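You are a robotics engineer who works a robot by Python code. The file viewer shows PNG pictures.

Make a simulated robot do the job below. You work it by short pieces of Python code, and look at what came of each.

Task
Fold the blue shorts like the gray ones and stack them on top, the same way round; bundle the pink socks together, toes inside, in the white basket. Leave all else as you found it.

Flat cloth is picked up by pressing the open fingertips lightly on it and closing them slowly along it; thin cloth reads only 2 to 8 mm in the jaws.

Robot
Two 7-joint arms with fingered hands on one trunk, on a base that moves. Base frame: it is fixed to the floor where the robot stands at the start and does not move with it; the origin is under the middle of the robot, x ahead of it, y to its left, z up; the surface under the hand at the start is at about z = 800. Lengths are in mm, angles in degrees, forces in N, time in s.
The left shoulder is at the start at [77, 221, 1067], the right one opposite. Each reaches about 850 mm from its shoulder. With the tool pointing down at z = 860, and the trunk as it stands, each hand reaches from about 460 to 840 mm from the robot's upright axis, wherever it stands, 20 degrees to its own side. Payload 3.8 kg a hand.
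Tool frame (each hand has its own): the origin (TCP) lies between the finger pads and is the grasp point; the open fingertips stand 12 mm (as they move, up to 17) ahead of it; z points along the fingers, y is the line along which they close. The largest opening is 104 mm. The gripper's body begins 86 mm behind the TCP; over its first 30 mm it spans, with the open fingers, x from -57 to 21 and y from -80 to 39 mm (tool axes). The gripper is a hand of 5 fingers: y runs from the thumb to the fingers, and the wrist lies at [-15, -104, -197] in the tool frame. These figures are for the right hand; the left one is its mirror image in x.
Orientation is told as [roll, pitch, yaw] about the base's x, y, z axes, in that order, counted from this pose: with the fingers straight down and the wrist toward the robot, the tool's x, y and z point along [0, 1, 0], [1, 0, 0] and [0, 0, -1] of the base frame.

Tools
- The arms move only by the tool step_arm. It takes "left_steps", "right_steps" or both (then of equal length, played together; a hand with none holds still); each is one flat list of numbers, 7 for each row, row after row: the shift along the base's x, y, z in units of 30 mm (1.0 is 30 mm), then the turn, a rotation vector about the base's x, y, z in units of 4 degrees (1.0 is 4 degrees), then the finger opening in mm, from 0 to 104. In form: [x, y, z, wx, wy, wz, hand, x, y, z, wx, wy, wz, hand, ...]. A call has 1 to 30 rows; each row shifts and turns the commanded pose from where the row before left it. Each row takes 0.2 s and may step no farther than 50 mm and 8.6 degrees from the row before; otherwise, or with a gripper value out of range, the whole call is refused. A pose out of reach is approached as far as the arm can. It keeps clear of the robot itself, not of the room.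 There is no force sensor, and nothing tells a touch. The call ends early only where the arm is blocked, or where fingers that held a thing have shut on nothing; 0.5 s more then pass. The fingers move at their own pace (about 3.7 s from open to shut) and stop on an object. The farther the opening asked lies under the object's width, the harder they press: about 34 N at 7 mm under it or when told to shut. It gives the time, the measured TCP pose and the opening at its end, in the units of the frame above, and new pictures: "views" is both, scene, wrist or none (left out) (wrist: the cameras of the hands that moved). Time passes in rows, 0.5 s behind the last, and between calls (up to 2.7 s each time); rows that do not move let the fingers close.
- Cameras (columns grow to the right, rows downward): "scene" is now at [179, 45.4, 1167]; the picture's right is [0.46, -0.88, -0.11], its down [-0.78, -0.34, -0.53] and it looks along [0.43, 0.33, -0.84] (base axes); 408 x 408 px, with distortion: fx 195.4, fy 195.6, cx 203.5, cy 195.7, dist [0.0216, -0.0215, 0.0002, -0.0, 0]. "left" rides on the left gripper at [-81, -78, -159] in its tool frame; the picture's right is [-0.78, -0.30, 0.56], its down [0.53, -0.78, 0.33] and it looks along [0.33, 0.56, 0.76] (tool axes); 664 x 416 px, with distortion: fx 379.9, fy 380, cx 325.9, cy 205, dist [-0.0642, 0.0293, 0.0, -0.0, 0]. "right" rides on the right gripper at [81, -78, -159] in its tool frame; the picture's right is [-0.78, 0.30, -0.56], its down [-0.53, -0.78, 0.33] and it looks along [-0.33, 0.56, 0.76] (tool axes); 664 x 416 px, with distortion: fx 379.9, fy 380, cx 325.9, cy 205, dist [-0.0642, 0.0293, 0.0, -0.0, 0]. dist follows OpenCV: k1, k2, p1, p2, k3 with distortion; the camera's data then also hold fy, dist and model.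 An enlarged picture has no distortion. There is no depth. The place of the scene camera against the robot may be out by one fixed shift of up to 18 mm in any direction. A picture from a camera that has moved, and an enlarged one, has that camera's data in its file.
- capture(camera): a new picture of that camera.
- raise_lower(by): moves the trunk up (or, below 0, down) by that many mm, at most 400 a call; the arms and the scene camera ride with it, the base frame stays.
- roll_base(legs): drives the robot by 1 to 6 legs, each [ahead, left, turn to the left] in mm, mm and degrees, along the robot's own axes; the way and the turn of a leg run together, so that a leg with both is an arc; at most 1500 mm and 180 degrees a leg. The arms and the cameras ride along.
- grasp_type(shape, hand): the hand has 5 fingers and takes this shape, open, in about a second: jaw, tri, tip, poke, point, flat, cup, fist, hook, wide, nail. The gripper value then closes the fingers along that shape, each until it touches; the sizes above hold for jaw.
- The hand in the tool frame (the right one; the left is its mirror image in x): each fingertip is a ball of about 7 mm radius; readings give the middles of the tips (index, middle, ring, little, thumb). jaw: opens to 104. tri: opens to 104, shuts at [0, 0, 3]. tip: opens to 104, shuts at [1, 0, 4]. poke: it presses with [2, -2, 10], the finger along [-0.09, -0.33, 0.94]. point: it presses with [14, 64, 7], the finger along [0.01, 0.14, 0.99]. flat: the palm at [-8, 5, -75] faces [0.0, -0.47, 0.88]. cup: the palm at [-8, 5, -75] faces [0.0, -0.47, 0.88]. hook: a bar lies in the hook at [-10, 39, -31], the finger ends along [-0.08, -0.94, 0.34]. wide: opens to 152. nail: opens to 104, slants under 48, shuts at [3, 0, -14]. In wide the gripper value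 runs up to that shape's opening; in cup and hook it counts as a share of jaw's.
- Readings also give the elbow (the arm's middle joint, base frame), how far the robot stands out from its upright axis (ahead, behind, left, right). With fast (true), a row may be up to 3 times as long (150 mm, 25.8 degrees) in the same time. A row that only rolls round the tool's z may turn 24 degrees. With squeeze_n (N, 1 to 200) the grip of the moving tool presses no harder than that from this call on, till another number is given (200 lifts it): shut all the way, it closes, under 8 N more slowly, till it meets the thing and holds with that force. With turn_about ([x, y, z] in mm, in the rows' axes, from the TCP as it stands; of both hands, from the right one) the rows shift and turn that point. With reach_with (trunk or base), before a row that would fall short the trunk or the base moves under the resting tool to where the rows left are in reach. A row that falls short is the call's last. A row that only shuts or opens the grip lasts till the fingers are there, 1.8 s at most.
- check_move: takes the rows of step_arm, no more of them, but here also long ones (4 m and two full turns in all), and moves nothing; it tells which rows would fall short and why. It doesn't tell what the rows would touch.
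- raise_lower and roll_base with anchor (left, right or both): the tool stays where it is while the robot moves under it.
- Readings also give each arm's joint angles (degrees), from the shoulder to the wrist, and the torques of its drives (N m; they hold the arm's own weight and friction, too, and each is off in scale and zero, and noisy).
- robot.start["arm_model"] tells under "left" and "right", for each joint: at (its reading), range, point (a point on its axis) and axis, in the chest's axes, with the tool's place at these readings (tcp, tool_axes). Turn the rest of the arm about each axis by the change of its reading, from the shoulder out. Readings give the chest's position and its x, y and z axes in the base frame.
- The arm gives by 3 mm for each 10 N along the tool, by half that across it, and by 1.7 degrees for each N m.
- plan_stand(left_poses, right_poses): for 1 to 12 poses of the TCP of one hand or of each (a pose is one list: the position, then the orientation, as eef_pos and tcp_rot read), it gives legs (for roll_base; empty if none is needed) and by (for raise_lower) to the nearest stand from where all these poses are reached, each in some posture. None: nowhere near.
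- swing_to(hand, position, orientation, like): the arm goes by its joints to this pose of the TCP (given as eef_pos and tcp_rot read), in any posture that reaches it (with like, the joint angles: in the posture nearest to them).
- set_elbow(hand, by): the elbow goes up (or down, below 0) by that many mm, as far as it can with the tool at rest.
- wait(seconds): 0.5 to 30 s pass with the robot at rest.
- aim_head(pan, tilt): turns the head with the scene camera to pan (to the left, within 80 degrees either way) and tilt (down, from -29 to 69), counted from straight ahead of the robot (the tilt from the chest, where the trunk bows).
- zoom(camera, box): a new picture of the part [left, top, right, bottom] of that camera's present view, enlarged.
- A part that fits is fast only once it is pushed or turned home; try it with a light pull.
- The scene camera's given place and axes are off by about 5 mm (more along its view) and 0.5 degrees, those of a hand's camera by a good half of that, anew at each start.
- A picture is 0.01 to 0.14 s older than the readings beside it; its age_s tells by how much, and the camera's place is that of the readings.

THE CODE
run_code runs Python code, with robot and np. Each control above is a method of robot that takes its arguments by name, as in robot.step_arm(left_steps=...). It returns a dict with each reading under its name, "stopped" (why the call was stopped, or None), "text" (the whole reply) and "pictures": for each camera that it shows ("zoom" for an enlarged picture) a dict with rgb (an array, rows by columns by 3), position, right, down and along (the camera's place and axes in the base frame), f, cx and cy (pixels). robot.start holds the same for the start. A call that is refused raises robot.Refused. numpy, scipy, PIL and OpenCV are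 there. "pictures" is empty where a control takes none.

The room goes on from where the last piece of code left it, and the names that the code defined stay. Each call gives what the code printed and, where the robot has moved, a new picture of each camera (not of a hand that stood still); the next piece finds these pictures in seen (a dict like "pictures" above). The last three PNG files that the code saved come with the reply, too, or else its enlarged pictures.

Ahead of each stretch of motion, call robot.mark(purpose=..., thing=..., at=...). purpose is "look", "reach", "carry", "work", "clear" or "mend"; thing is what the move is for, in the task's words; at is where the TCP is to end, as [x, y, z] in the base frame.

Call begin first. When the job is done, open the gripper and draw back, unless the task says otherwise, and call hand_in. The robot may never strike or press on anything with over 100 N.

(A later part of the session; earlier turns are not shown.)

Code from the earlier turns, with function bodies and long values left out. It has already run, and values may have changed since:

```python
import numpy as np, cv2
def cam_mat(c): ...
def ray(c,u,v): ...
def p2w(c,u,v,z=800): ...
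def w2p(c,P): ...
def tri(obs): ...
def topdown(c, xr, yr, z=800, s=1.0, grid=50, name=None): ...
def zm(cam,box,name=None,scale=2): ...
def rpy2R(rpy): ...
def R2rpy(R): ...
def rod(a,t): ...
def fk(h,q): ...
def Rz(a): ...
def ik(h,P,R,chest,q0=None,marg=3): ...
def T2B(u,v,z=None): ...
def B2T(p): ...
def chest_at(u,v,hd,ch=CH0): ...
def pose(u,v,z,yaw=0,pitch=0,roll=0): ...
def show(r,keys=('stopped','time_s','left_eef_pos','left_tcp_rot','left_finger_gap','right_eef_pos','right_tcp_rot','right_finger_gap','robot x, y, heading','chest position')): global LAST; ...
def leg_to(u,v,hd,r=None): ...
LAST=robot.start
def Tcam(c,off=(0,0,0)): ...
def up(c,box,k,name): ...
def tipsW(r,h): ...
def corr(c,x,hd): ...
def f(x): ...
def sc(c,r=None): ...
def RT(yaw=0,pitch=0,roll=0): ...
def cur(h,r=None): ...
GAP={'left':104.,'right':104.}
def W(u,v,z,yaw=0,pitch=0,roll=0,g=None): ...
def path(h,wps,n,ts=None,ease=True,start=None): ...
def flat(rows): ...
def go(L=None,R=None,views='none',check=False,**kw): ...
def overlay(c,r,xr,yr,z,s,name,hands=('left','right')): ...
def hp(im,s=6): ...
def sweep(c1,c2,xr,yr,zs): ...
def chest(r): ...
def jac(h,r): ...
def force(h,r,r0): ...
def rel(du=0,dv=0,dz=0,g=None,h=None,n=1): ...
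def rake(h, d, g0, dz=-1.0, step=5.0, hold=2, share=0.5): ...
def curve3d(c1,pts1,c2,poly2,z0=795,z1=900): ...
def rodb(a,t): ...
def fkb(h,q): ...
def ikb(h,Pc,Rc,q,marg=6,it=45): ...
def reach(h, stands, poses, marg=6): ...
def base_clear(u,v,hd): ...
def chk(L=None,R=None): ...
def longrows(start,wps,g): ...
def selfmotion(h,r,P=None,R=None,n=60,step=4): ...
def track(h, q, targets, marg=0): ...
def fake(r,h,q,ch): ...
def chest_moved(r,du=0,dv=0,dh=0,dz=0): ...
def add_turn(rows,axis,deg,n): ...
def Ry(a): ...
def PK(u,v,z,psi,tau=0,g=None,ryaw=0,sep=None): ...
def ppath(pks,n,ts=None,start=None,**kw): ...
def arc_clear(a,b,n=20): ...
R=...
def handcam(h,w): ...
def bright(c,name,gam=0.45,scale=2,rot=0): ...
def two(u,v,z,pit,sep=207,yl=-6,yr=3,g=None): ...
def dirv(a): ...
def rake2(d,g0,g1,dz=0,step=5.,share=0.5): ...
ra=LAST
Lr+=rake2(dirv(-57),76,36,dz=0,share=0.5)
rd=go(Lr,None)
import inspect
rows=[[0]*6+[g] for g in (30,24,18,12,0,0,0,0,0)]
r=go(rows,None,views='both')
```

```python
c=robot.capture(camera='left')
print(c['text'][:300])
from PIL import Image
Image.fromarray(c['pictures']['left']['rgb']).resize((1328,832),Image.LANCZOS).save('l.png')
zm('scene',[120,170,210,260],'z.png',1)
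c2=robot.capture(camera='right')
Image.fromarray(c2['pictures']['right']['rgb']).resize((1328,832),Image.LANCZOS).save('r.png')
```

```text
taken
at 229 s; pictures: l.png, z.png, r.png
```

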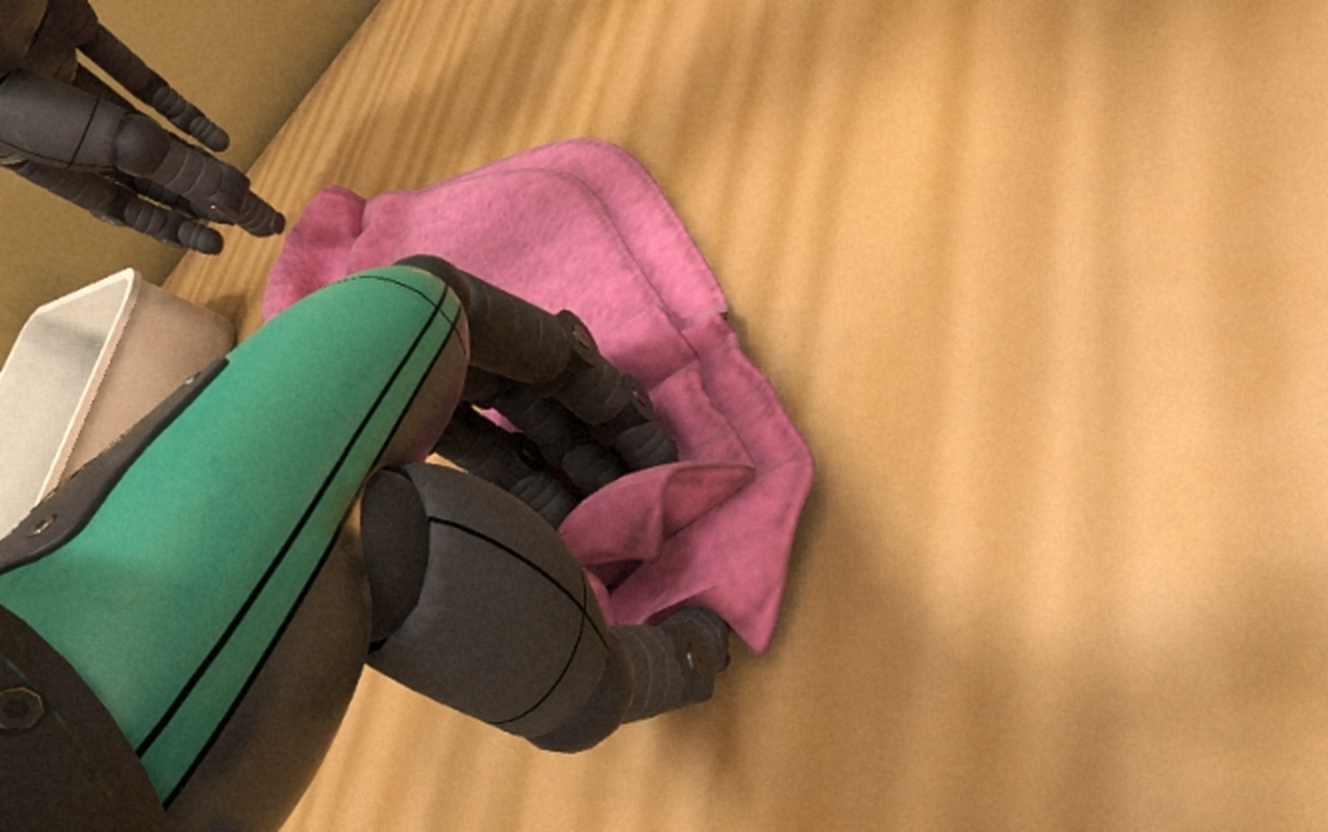

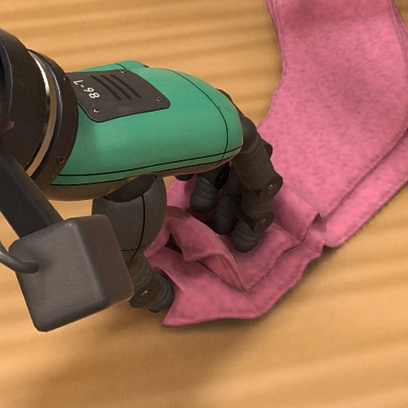

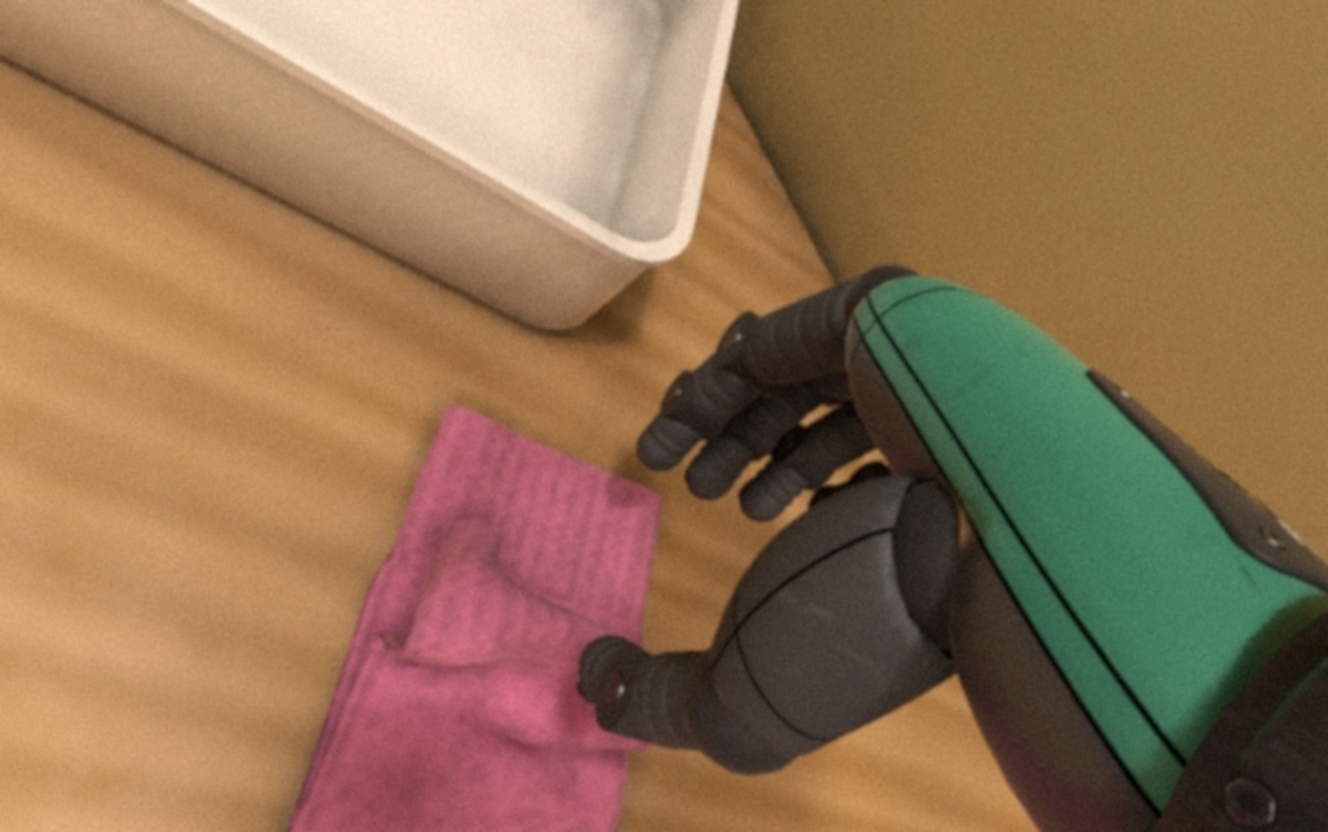

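```python
robot.mark(purpose='reach',thing='toes of the pink socks',at=[512,145,810])
rows=[[0,0,0.31/30,0,0,0,0] for i in range(8)]
r=go(rows,None,views='wrist')
print(r['left_fingertips'], r['left_joint torques'])
Image.fromarray(r['pictures']['left']['rgb']).resize((1328,832),Image.LANCZOS).save('l.png')
```

```text
stopped : None
time_s : 231.0
left_eef_pos : [511.0, 145.1, 811.4]
left_tcp_rot : [0.0, -1.8, -34.4]
left_finger_gap : 37.8
right_eef_pos : [797.5, 126.9, 850.1]
right_tcp_rot : [-0.2, 0.0, 14.6]
right_finger_gap : 45.8
robot x, y, heading : [56.1, -14.8, 14.8]
chest position : [93.9, -2.7, 1076.6]
left T: [527.6 -61.5 811.4] q [95.3, 50.3, -92.0, 120.7, 63.8, -50.0, 28.3] elbow [ 385.  353. 1036.]
right T: [ 785.4 -187.9  850.1] q [97.5, 10.6, -80.6, 48.5, 55.6, -63.6, 43.0] elbow [ 380. -325. 1041.]
robot T [ 46.2 -35.1] -7.7
[[-4.4, 26.2, 3.2], [11.3, 24.9, 4.7], [26.7, 25.1, 0.6], [41.7, 27.1, -13.2], [-0.3, -24.8, 2.6]] [9.63, 0.68, 4.97, 0.34, -0.04, -0.37, -0.08]
at 231 s; pictures: scene, l.png
```

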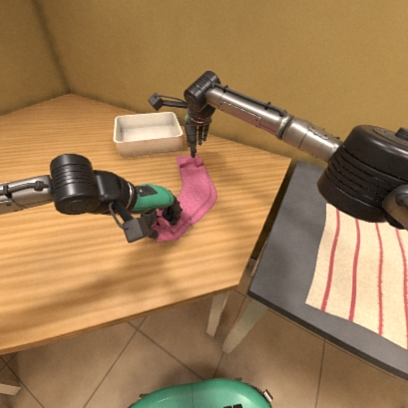

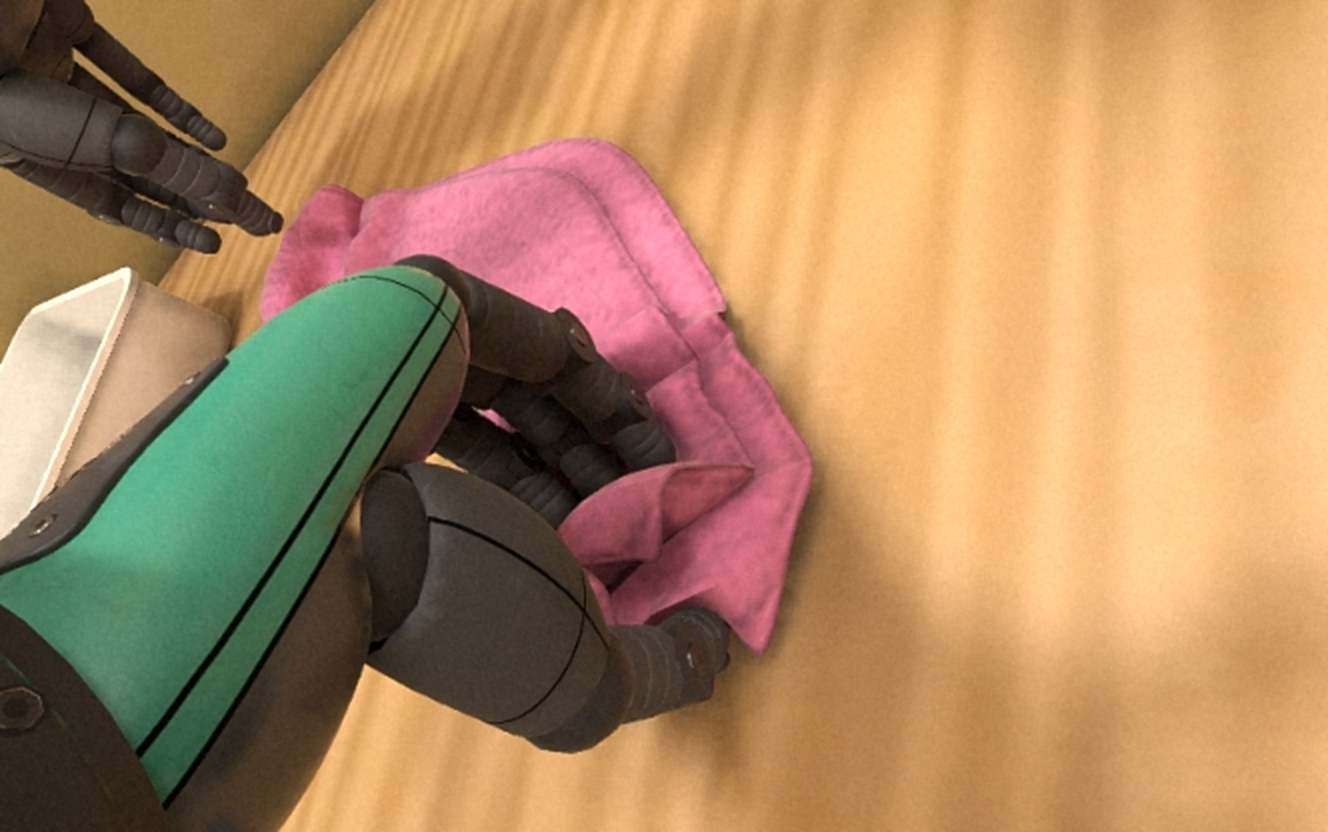

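```python
zm('left',[250,190,430,350],'zl.png',2)
zm('scene',[135,190,195,250],'z.png',2)
print(tipsW(r,'left'))
```

```text
[[530.20438749 126.61788174 809.02454089]
 [538.04112734 140.2796393  807.48444707]
 [546.80029896 152.9462083  811.58870612]
 [556.56655603 164.43842971 825.44471817]
 [490.44517765 158.81059425 808.02229612]]
at 231 s; pictures: zl.png, z.png
```

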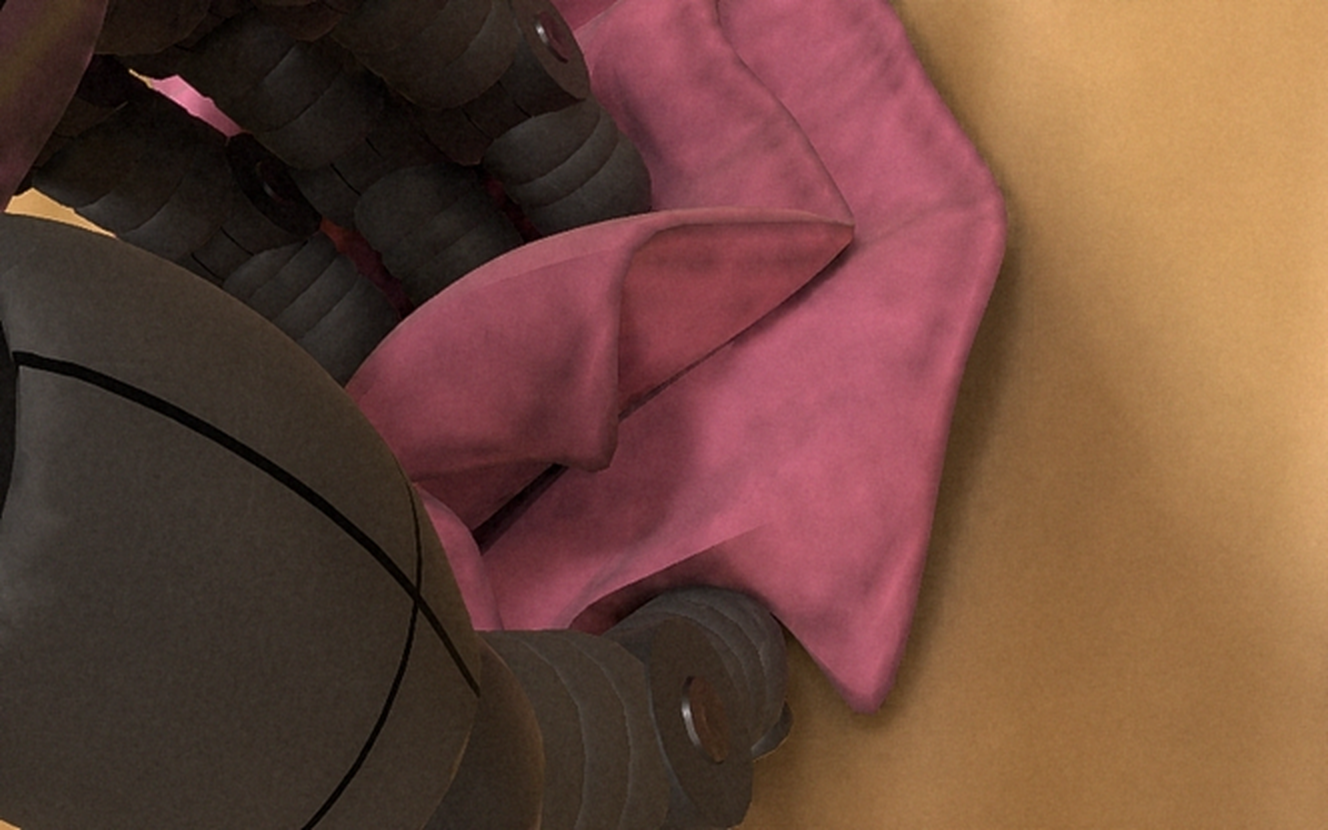

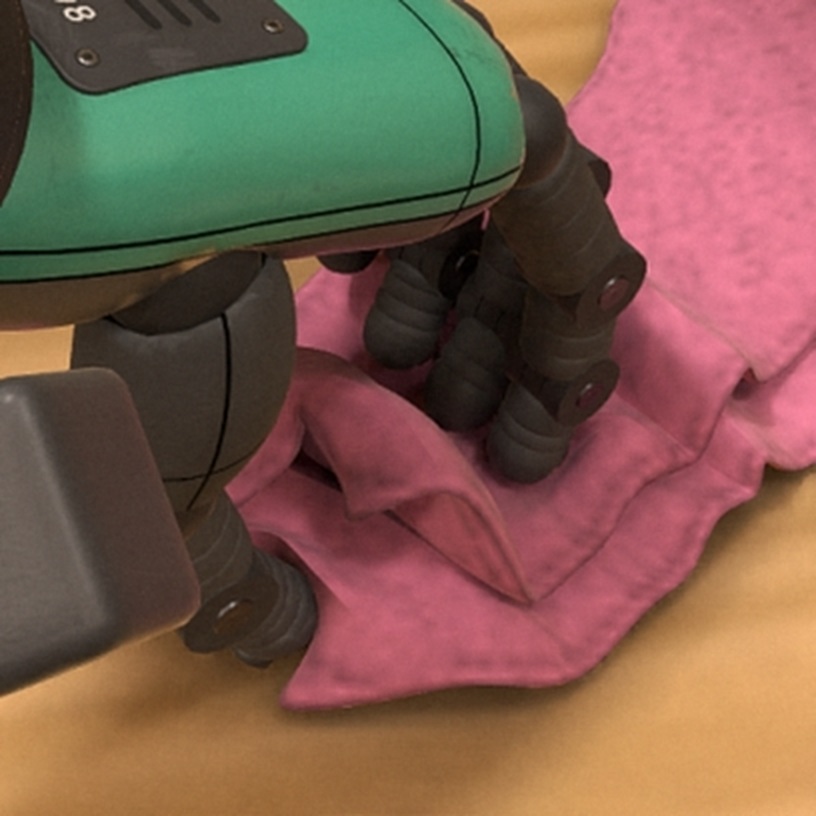

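```python
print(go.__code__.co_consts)
d=np.array([np.cos(np.radians(-34.4)),np.sin(np.radians(-34.4))])
rows=[[0,0,0.1/30,0,0,0,44],[0,0,-0.1/30,0,0,0,44]]
for g in (40,36,32,28,24,20,16,12,6,0,0,0):
    rows.append([d[0]*0.6/30,d[1]*0.6/30,0,0,0,0,g])
r=go(rows,None,views='wrist')
print(r['left_fingertips'], r['left_joint torques'])
Image.fromarray(r['pictures']['left']['rgb']).resize((1328,832),Image.LANCZOS).save('l.png')
zm('scene',[135,190,195,250],'z.png',2)
```

```text
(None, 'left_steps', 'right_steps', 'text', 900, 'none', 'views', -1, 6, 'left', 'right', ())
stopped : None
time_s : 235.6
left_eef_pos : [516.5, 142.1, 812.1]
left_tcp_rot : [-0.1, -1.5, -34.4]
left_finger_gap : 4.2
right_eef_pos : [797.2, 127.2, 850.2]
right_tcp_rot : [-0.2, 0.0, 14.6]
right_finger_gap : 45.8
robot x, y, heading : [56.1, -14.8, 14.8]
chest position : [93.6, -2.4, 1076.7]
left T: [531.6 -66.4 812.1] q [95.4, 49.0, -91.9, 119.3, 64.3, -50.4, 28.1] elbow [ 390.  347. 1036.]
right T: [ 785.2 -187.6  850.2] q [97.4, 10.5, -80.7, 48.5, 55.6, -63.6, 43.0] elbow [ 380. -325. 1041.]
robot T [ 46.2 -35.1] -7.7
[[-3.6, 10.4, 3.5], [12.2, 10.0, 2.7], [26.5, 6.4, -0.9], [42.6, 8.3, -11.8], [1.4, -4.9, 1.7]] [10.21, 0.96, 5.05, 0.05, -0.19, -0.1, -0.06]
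at 236 s; pictures: scene, left, l.png, z.png
```

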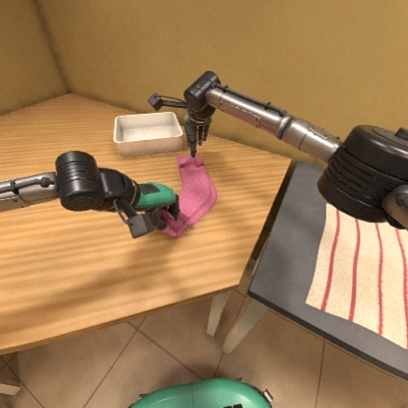

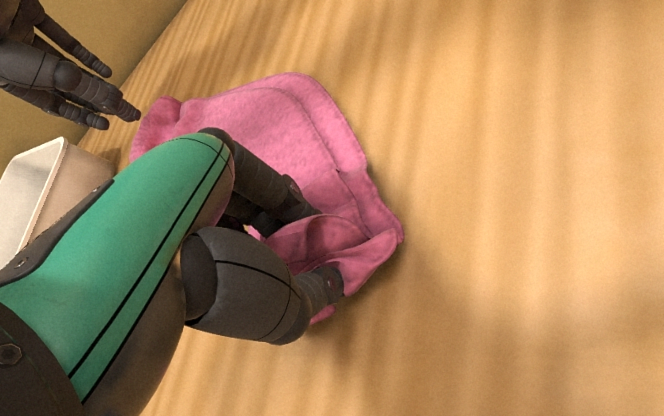

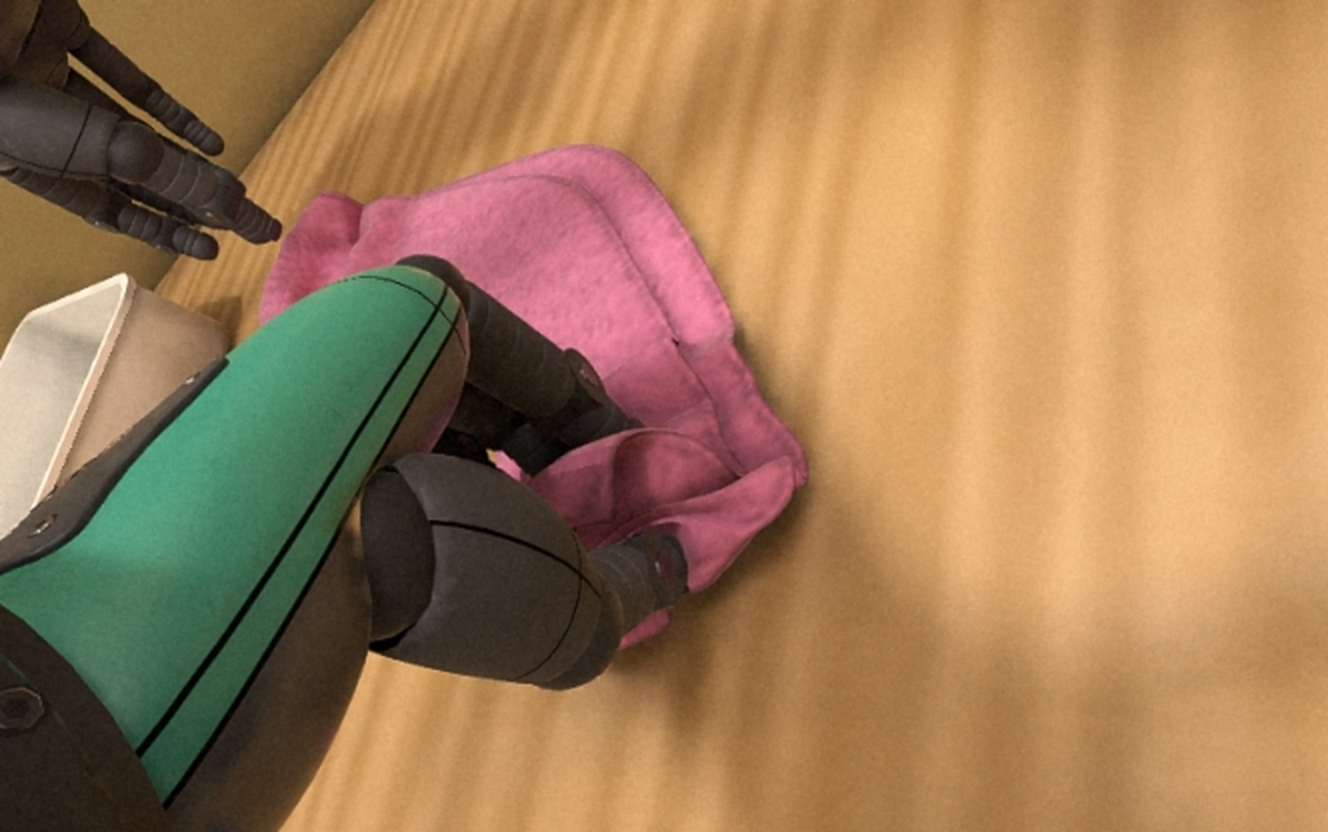

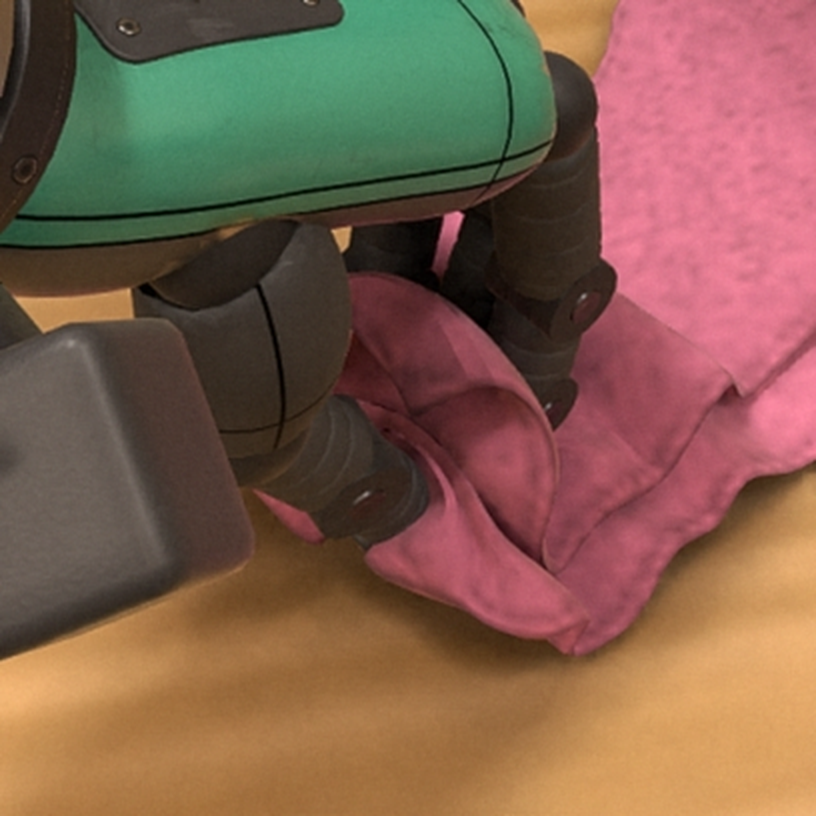

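```python
dF=np.array([np.cos(np.radians(-57)),np.sin(np.radians(-57))])
P0=np.array([531.6,-66.4])
def arcpt(th,Lx,H,zend,p0,p1):
    x=Lx/2*(1-np.cos(th)); z=816+H*np.sin(th)+(zend-812)*th/np.pi
    p=P0+dF*x
    return W(p[0],p[1],z,-57,p0+(p1-p0)*th/np.pi,0,0)
wps=[arcpt(th,94,42,824,-1.5,20) for th in np.radians([20,45,70,95])]
L=path('left',wps,8)
print(np.round(L,2))
print(chk(L,None))
robot.mark(purpose='work',thing='pink socks (roll the toes in)',at=list(T2B(*(P0+dF*94),824)))
r=go(L,None,views='wrist')
Image.fromarray(r['pictures']['left']['rgb']).resize((1328,832),Image.LANCZOS).save('l.png')
zm('scene',[130,160,220,250],'z.png',2)
```

```text
[[ 0.01 -0.01  0.23  0.12  0.16 -0.01  0.  ]
 [ 0.05 -0.03  0.31  0.17  0.23 -0.01  0.  ]
 [ 0.11 -0.08  0.35  0.23  0.33 -0.    0.  ]
 [ 0.22 -0.15  0.34  0.27  0.39  0.    0.  ]
 [ 0.28 -0.19  0.27  0.26  0.38 -0.    0.  ]
 [ 0.29 -0.2   0.14  0.24  0.35 -0.    0.  ]
 [ 0.25 -0.17  0.07  0.19  0.28 -0.    0.  ]
 [ 0.19 -0.13  0.02  0.14  0.2  -0.    0.  ]]
every row is in reach

True
stopped : None
time_s : 237.6
left_eef_pos : [559.6, 113.2, 859.8]
left_tcp_rot : [0.0, 10.1, -34.5]
left_finger_gap : 4.2
right_eef_pos : [798.0, 127.2, 849.6]
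right_tcp_rot : [-0.2, 0.1, 14.6]
right_finger_gap : 45.8
robot x, y, heading : [56.1, -14.8, 14.8]
chest position : [94.7, -2.3, 1076.0]
left T: [ 560.3 -109.6  859.8] q [103.9, 31.7, -89.3, 101.1, 80.6, -65.6, 21.9] elbow [ 432.  269. 1068.]
right T: [ 785.9 -187.9  849.6] q [97.5, 10.6, -80.6, 48.7, 55.6, -63.7, 43.0] elbow [ 381. -326. 1041.]
robot T [ 46.2 -35.1] -7.7
at 238 s; pictures: scene, left, l.png, z.png
```

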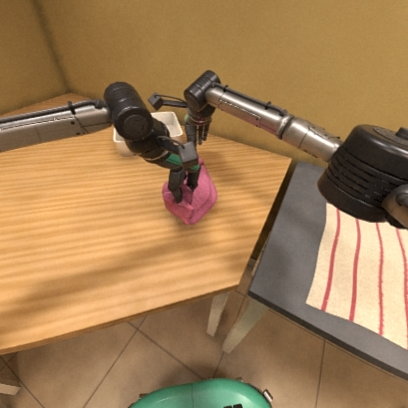

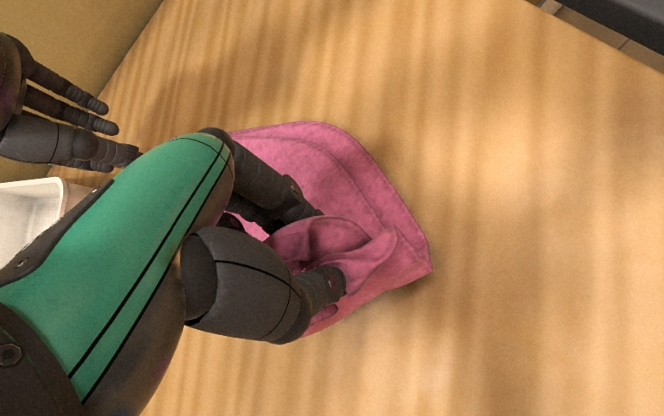

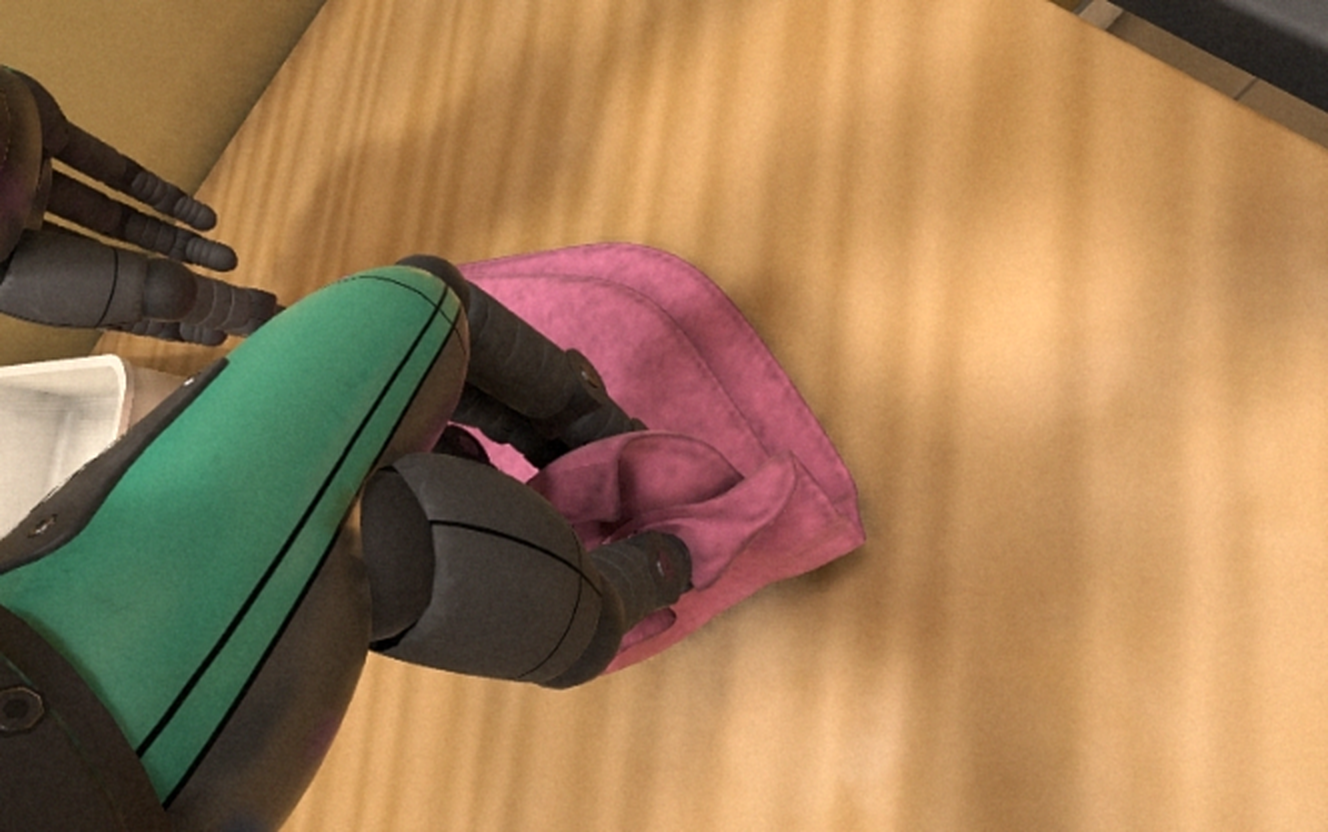

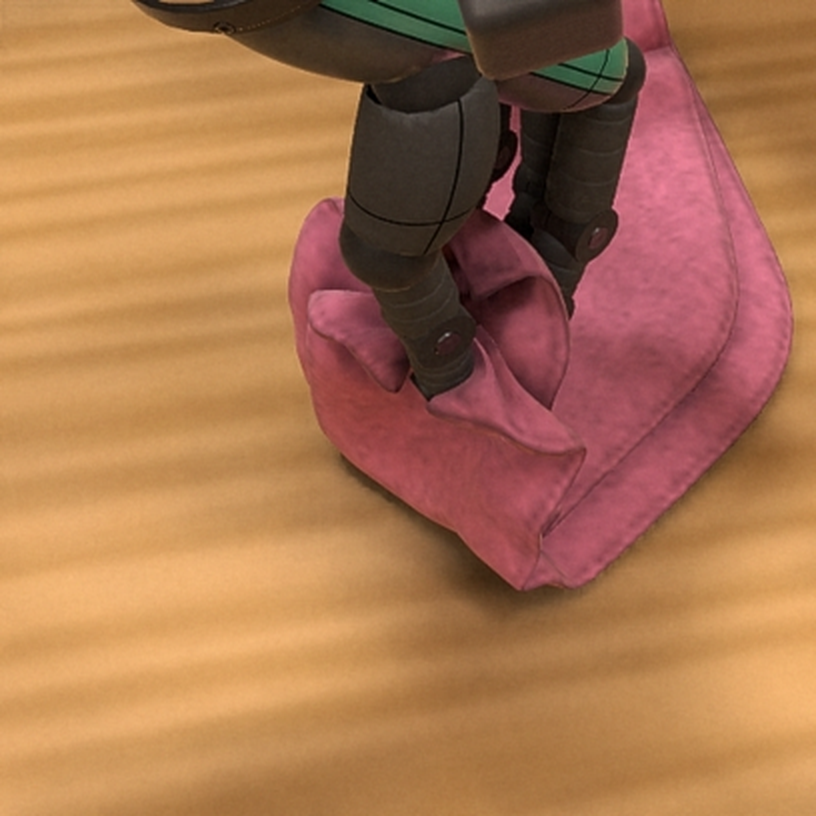

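```python
def Wx(x,z,p,g=0,yaw=-57,y=0):
    q=P0+dF*x+np.array([-dF[1],dF[0]])*y
    return W(q[0],q[1],z,yaw,p,0,g)
wps=[Wx(72,854,13),Wx(90,842,16),Wx(102,825,18)]
L=path('left',wps,7)
print(np.round(L,2))
ok=chk(L,None)
if ok:
    r=go(L,None,views='wrist')
    Image.fromarray(r['pictures']['left']['rgb']).resize((1328,832),Image.LANCZOS).save('l.png')
    zm('scene',[145,155,235,245],'z.png',2)
```

```text
[[ 0.16 -0.12 -0.04  0.12  0.17 -0.    0.  ]
 [ 0.23 -0.17 -0.09  0.17  0.25  0.    0.  ]
 [ 0.27 -0.19 -0.14  0.21  0.31 -0.    0.  ]
 [ 0.27 -0.19 -0.22  0.23  0.33 -0.    0.  ]
 [ 0.21 -0.14 -0.25  0.18  0.26  0.    0.  ]
 [ 0.14 -0.1  -0.24  0.12  0.18 -0.    0.  ]
 [ 0.08 -0.06 -0.19  0.08  0.12  0.    0.  ]]
every row is in reach

stopped : None
time_s : 239.7
left_eef_pos : [599.9, 84.8, 825.6]
left_tcp_rot : [0.1, 18.1, -34.6]
left_finger_gap : 4.2
right_eef_pos : [797.7, 127.3, 849.8]
right_tcp_rot : [-0.2, 0.1, 14.6]
right_finger_gap : 45.8
robot x, y, heading : [56.1, -14.8, 14.8]
chest position : [94.1, -2.5, 1076.8]
left T: [ 586.7 -151.2  825.6] q [102.4, 16.1, -92.0, 80.1, 84.1, -69.2, 15.5] elbow [ 447.  190. 1060.]
right T: [ 785.7 -187.7  849.8] q [97.4, 10.5, -80.7, 48.5, 55.6, -63.6, 42.9] elbow [ 381. -324. 1041.]
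robot T [ 46.2 -35.1] -7.7
at 240 s; pictures: scene, left, l.png, z.png
```

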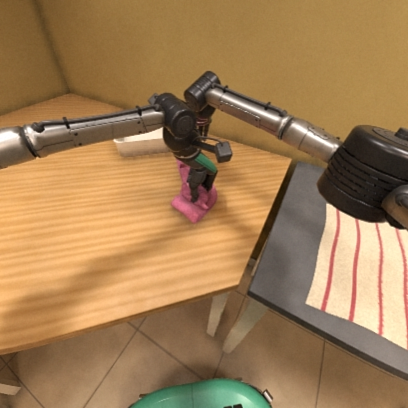

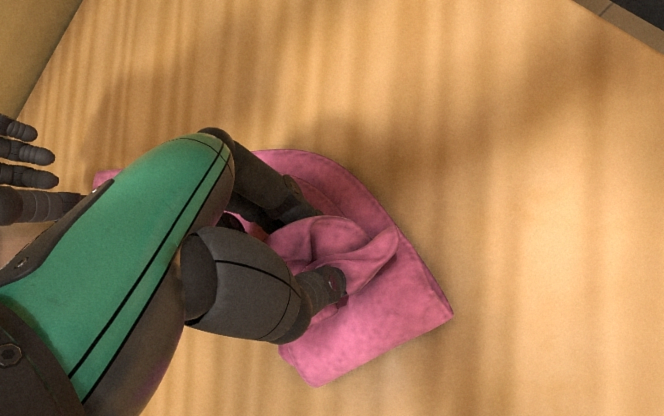

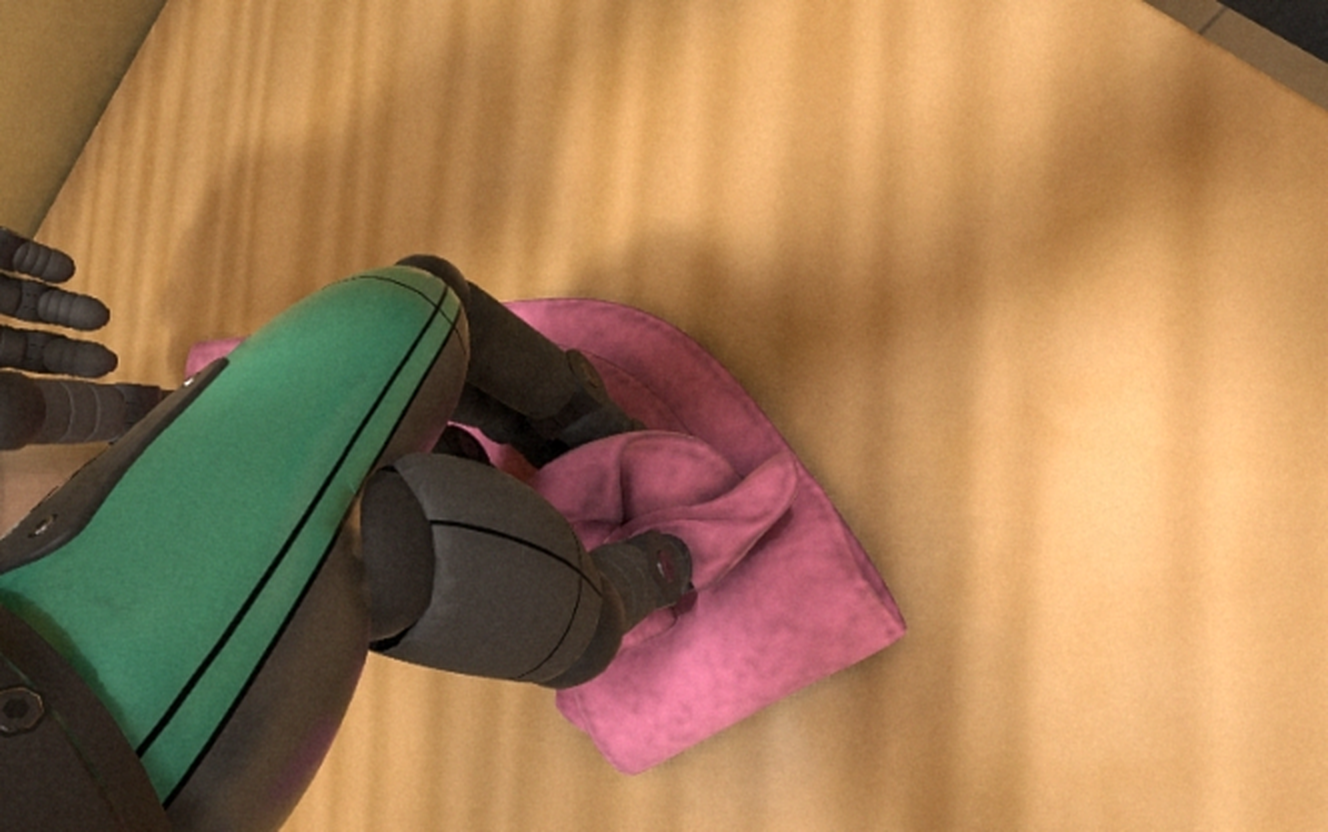

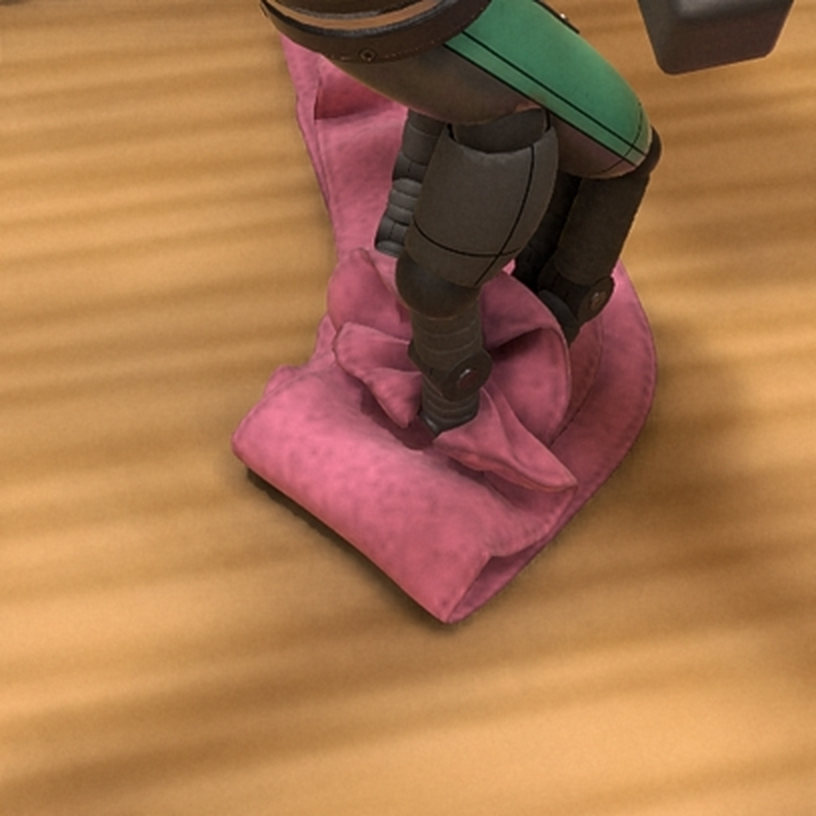

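```python
cl=Tcam(seen['left']); 
zz=robot.zoom(camera='scene',box=[145,155,235,245])
cs=sc(zz['pictures']['zoom'])
print({k:(v if k!='rgb' else v.shape) for k,v in cs.items()})
print({k:(v if k!='rgb' else v.shape) for k,v in cl.items()})
```

```text
{'position': array([ 257.7514142 ,  -72.6031383 , 1185.88122651]), 'right': array([-0.25837339, -0.96548719,  0.03256807]), 'down': array([-0.69287557,  0.16172029, -0.70273725]), 'along': array([ 0.67318091, -0.20410029, -0.71068819]), 'f': 886.6, 'cx': 265.0, 'cy': 184.5, 'age_s': 0.038, 'rgb': (408, 408, 3)}
{'position': array([ 505.21870293, -173.87421377, 1000.8       ]), 'right': array([-0.89820603, -0.03850224, -0.4377    ]), 'down': array([-0.00689399,  0.9972493 , -0.0736    ]), 'along': array([ 0.43928684, -0.0631119 , -0.8961    ]), 'f': 379.9, 'cx': 325.9, 'cy': 205.0, 'fy': 380.0, 'dist': array([-0.0642,  0.0293,  0.    , -0.    ,  0.    ]), 'model': 'radial', 'age_s': 0.034, 'rgb': (416, 664, 3)}
at 240 s; pictures: 306_zoom.png
```

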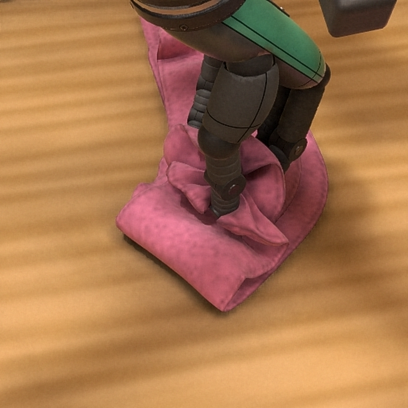

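```python
def xy(p): 
    q=np.array(p[:2])-P0; return np.round([q@dF, q@np.array([-dF[1],dF[0]])],1)
for nm,(a,b) in {'outer corner':((905,632),(447,622)),'inner corner':((635,774),(234,445)),'toeA tip':((795,462),(578,484))}.items():
    t=tri([(cl,a[0]/2,a[1]/2),(cs,b[0]/2,b[1]/2)])
    print(nm,t)
for nm,b in {'heel outer':(657,370),'outer mid':(610,480),'ankle inner':(334,250)}.items():
    p=p2w(cs,b[0]/2,b[1]/2,802); print(nm,np.round(p,1),xy(p))
im=topdown(cs,(480,720),(-260,-40),805,3.5,20,'td.png')
im=topdown(cl,(480,720),(-260,-40),805,3.5,20,'td2.png')
```

```text
outer corner (array([ 529.04185611, -135.10268036,  810.35014804]), [np.float64(0.36073304253789873), np.float64(0.36073304253779176)])
inner corner (array([595.45854731, -90.39769919, 818.65161291]), [np.float64(0.15520853449546929), np.float64(0.15520853449516891)])
toeA tip (array([ 551.46447102, -175.25968138,  829.56792281]), [np.float64(1.185811935404261), np.float64(1.1858119354041594)])
heel outer [ 612.1 -220.6  802. ] [173.1 -16.4]
outer mid [ 572.8 -193.7  802. ] [129.2 -34.8]
ankle inner [ 688.3 -134.9  802. ] [142.8  94.1]
at 240 s; pictures: td.png, td2.png
```

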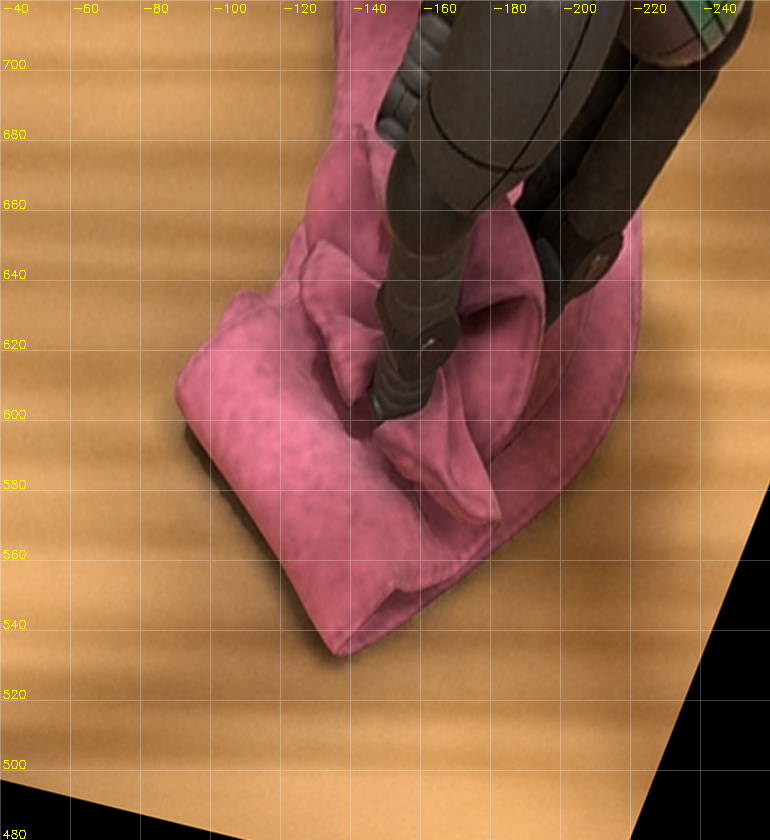

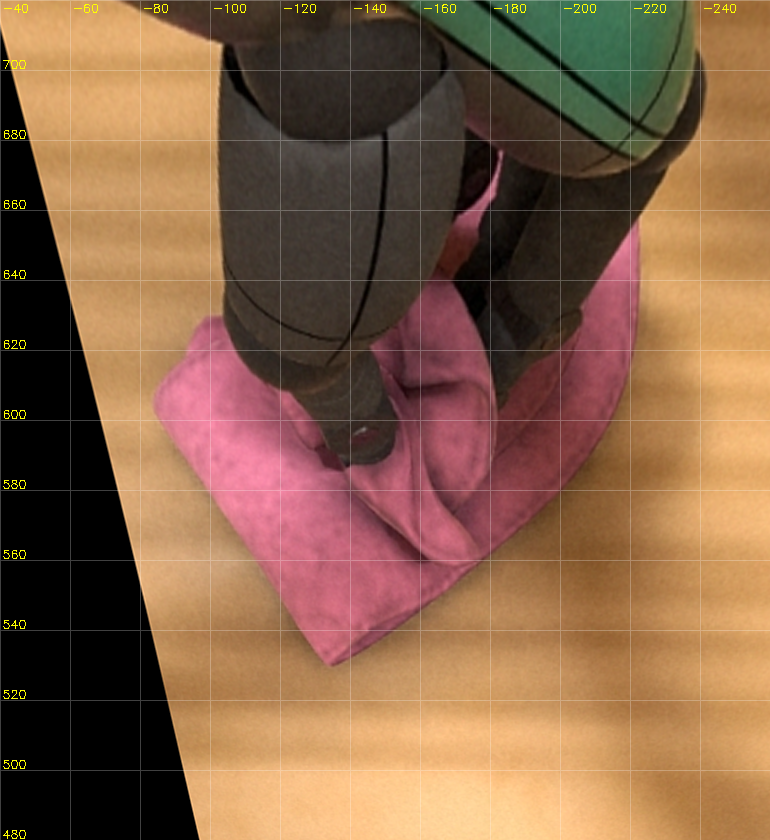

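```python
st=[(46.2,-35.1,-7.7,0)]
tests={'pinch':Wx(70,812,-1.5),'mid':W(630,-165,890,-30,8,0,0),'end0':W(700,-178,835,0,15,0,0),'end-15':W(700,-178,835,-15,15,0,0),'end-15p0':W(700,-178,835,-15,0,0,0),
 'f3pinch':W(635,-178,812,0,-1.5,0,0),'f3end':W(780,-178,840,0,0,0,0),'f3end15':W(780,-178,840,0,15,0,0),'cuff':W(815,-185,812,-10,-1.5,0,0)}
for h in ('left','right'):
    for k,w in tests.items():
        try: print(h,k,reach(h,st,[w],4))
        except Exception as e: print(h,k,'ERR',e)
```

```text
left pinch [[1.75678891e-13]]
left mid [[2.99247174e-13]]
left end0 [[3.1226155e-13]]
left end-15 [[3.18247666e-13]]
left end-15p0 [[2.2347115e-13]]
left f3pinch [[4.16923677e-13]]
left f3end [[0.62287052]]
left f3end15 [[52.42344679]]
left cuff [[32.71977937]]
right pinch [[1.89792672e-13]]
right mid [[5.65693372e-14]]
right end0 [[1.3373457e-13]]
right end-15 [[2.51486978e-13]]
right end-15p0 [[2.22141308e-13]]
right f3pinch [[1.76218842e-13]]
right f3end [[2.10169544e-13]]
right f3end15 [[20.90142942]]
right cuff [[3.28831199e-13]]
at 240 s; pictures: none, as the robot has not moved
```

```python
L=path('left',[Wx(108,832,16,30)],5,ease=False)+path('left',[Wx(106,862,10,36),Wx(80,876,0,56)],7,start=Wx(108,832,16,30))
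R=path('right',[W(740,-270,900,-10,0,0,56),W(630,-410,925,-12,0,0,66)],12)
print(np.round(L,2)); print(np.round(R,2))
print(chk(L,R))
```

```text
Traceback (most recent call last):
  File "code113", line 2, in <module>
    L=path('left',[Wx(108,832,16,30)],5,ease=False)+path('left',[Wx(106,862,10,36),Wx(80,876,0,56)],7,start=Wx(108,832,16,30))
                                                    ~~~~^^^^^^^^^^^^^^^^^^^^^^^^^^^^^^^^^^^^^^^^^^^^^^^^^^^^^^^^^^^^^^^^^^^^^^
  File "code13", line 11, in path
    p0,r0=start or cur(h)
    ^^^^^
ValueError: too many values to unpack (expected 2)
at 240 s; pictures: none, as the robot has not moved
```

```python
w=Wx(108,832,16,30); print(w)
L=path('left',[Wx(108,832,16,30)],5,ease=False)
g0=dict(GAP); GAP['left']=30
L+=path('left',[Wx(106,862,10,36),Wx(80,876,0,56)],7,start=w[:2])
GAP.update(g0)
R=path('right',[W(740,-270,900,-10,0,0,56),W(630,-410,925,-12,0,0,66)],12)
print(np.round(L,2)); print(np.round(R,2))
print(chk(L,R))
```

```text
(array([605.55016776,  80.9170381 , 832.        ]), array([[ 5.66406237e-01,  7.92200938e-01, -2.27159963e-01],
       [ 8.24126189e-01, -5.44464620e-01,  1.56122717e-01],
       [ 1.38777878e-17, -2.75637356e-01, -9.61261696e-01]]), 30)
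[[ 4.000e-02 -3.000e-02  4.000e-02 -6.000e-02 -8.000e-02  1.000e-02
   6.000e+00]
 [ 4.000e-02 -3.000e-02  4.000e-02 -6.000e-02 -8.000e-02  1.000e-02
   1.200e+01]
 [ 4.000e-02 -3.000e-02  4.000e-02 -6.000e-02 -8.000e-02  1.000e-02
   1.800e+01]
 [ 4.000e-02 -3.000e-02  4.000e-02 -6.000e-02 -8.000e-02  1.000e-02
   2.400e+01]
 [ 4.000e-02 -3.000e-02  4.000e-02 -6.000e-02 -8.000e-02  1.000e-02
   3.000e+01]
 [-0.000e+00  0.000e+00  3.200e-01 -2.200e-01 -3.200e-01 -0.000e+00
   3.154e+01]
 [-2.000e-02  1.000e-02  4.100e-01 -3.200e-01 -4.600e-01  0.000e+00
   3.379e+01]
 [-4.000e-02  3.000e-02  3.100e-01 -3.900e-01 -5.700e-01  0.000e+00
   3.706e+01]
 [-1.200e-01  8.000e-02  2.000e-01 -4.100e-01 -6.000e-01  0.000e+00
   4.291e+01]
 [-2.000e-01  1.400e-01  1.400e-01 -3.900e-01 -5.700e-01 -0.000e+00
   4.841e+01]
 [-2.100e-01  1.500e-01  7.000e-02 -3.200e-01 -4.600e-01  0.000e+00
   5.292e+01]
 [-1.600e-01  1.100e-01  1.000e-02 -2.200e-01 -3.200e-01  0.000e+00
   5.600e+01]]
[[-2.000e-02 -4.100e-01  2.800e-01  1.000e-02 -0.000e+00 -7.000e-02
   4.735e+01]
 [-4.000e-02 -5.500e-01  3.700e-01  1.000e-02 -0.000e+00 -9.000e-02
   4.914e+01]
 [-7.000e-02 -6.800e-01  4.100e-01  1.000e-02 -0.000e+00 -1.100e-01
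   5.132e+01]
 [-1.100e-01 -7.900e-01  3.900e-01  1.000e-02 -0.000e+00 -1.300e-01
   5.383e+01]
 [-1.500e-01 -8.800e-01  2.800e-01  1.000e-02 -0.000e+00 -1.300e-01
   5.634e+01]
 [-1.900e-01 -9.300e-01  2.200e-01  0.000e+00  0.000e+00 -8.000e-02
   5.803e+01]
 [-2.300e-01 -9.500e-01  2.000e-01  0.000e+00  0.000e+00 -8.000e-02
   5.973e+01]
 [-2.500e-01 -9.200e-01  1.600e-01  0.000e+00  0.000e+00 -8.000e-02
   6.135e+01]
 [-2.600e-01 -8.600e-01  1.100e-01  0.000e+00  0.000e+00 -7.000e-02
   6.284e+01]
 [-2.500e-01 -7.600e-01  7.000e-02  0.000e+00  0.000e+00 -6.000e-02
   6.414e+01]
 [-2.200e-01 -6.300e-01  3.000e-02  0.000e+00  0.000e+00 -5.000e-02
   6.520e+01]
 [-1.700e-01 -4.800e-01  1.000e-02  0.000e+00  0.000e+00 -4.000e-02
   6.600e+01]]
every row is in reach

True
at 240 s; pictures: scene
```

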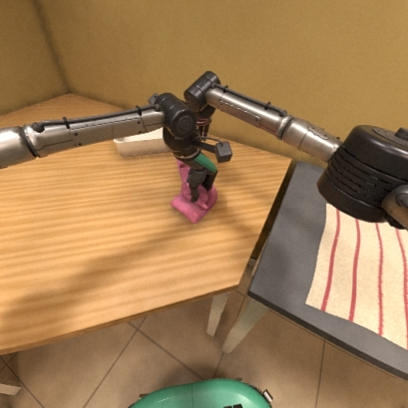

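```python
robot.mark(purpose='reach',thing='rolled end of the pink socks',at=list(Wx(68,812,0)[0]))
r=go(L,None,views='wrist')
Image.fromarray(r['pictures']['left']['rgb']).resize((1328,832),Image.LANCZOS).save('l.png')
zm('scene',[150,160,230,240],'z.png',2)
```

```text
stopped : None
time_s : 242.6
left_eef_pos : [581.8, 96.4, 875.7]
left_tcp_rot : [-0.1, -0.5, -34.5]
left_finger_gap : 54.6
right_eef_pos : [797.8, 127.5, 849.7]
right_tcp_rot : [-0.2, 0.1, 14.6]
right_finger_gap : 45.8
robot x, y, heading : [56.1, -14.8, 14.8]
chest position : [94.3, -2.2, 1076.6]
left T: [ 574.4 -133.6  875.7] q [102.9, 33.4, -88.4, 103.4, 75.0, -56.5, 24.8] elbow [ 429.  277. 1065.]
right T: [ 785.9 -187.5  849.7] q [97.5, 10.6, -80.6, 48.6, 55.7, -63.6, 43.0] elbow [ 381. -326. 1041.]
robot T [ 46.2 -35.1] -7.7
at 243 s; pictures: scene, left, l.png, z.png
```

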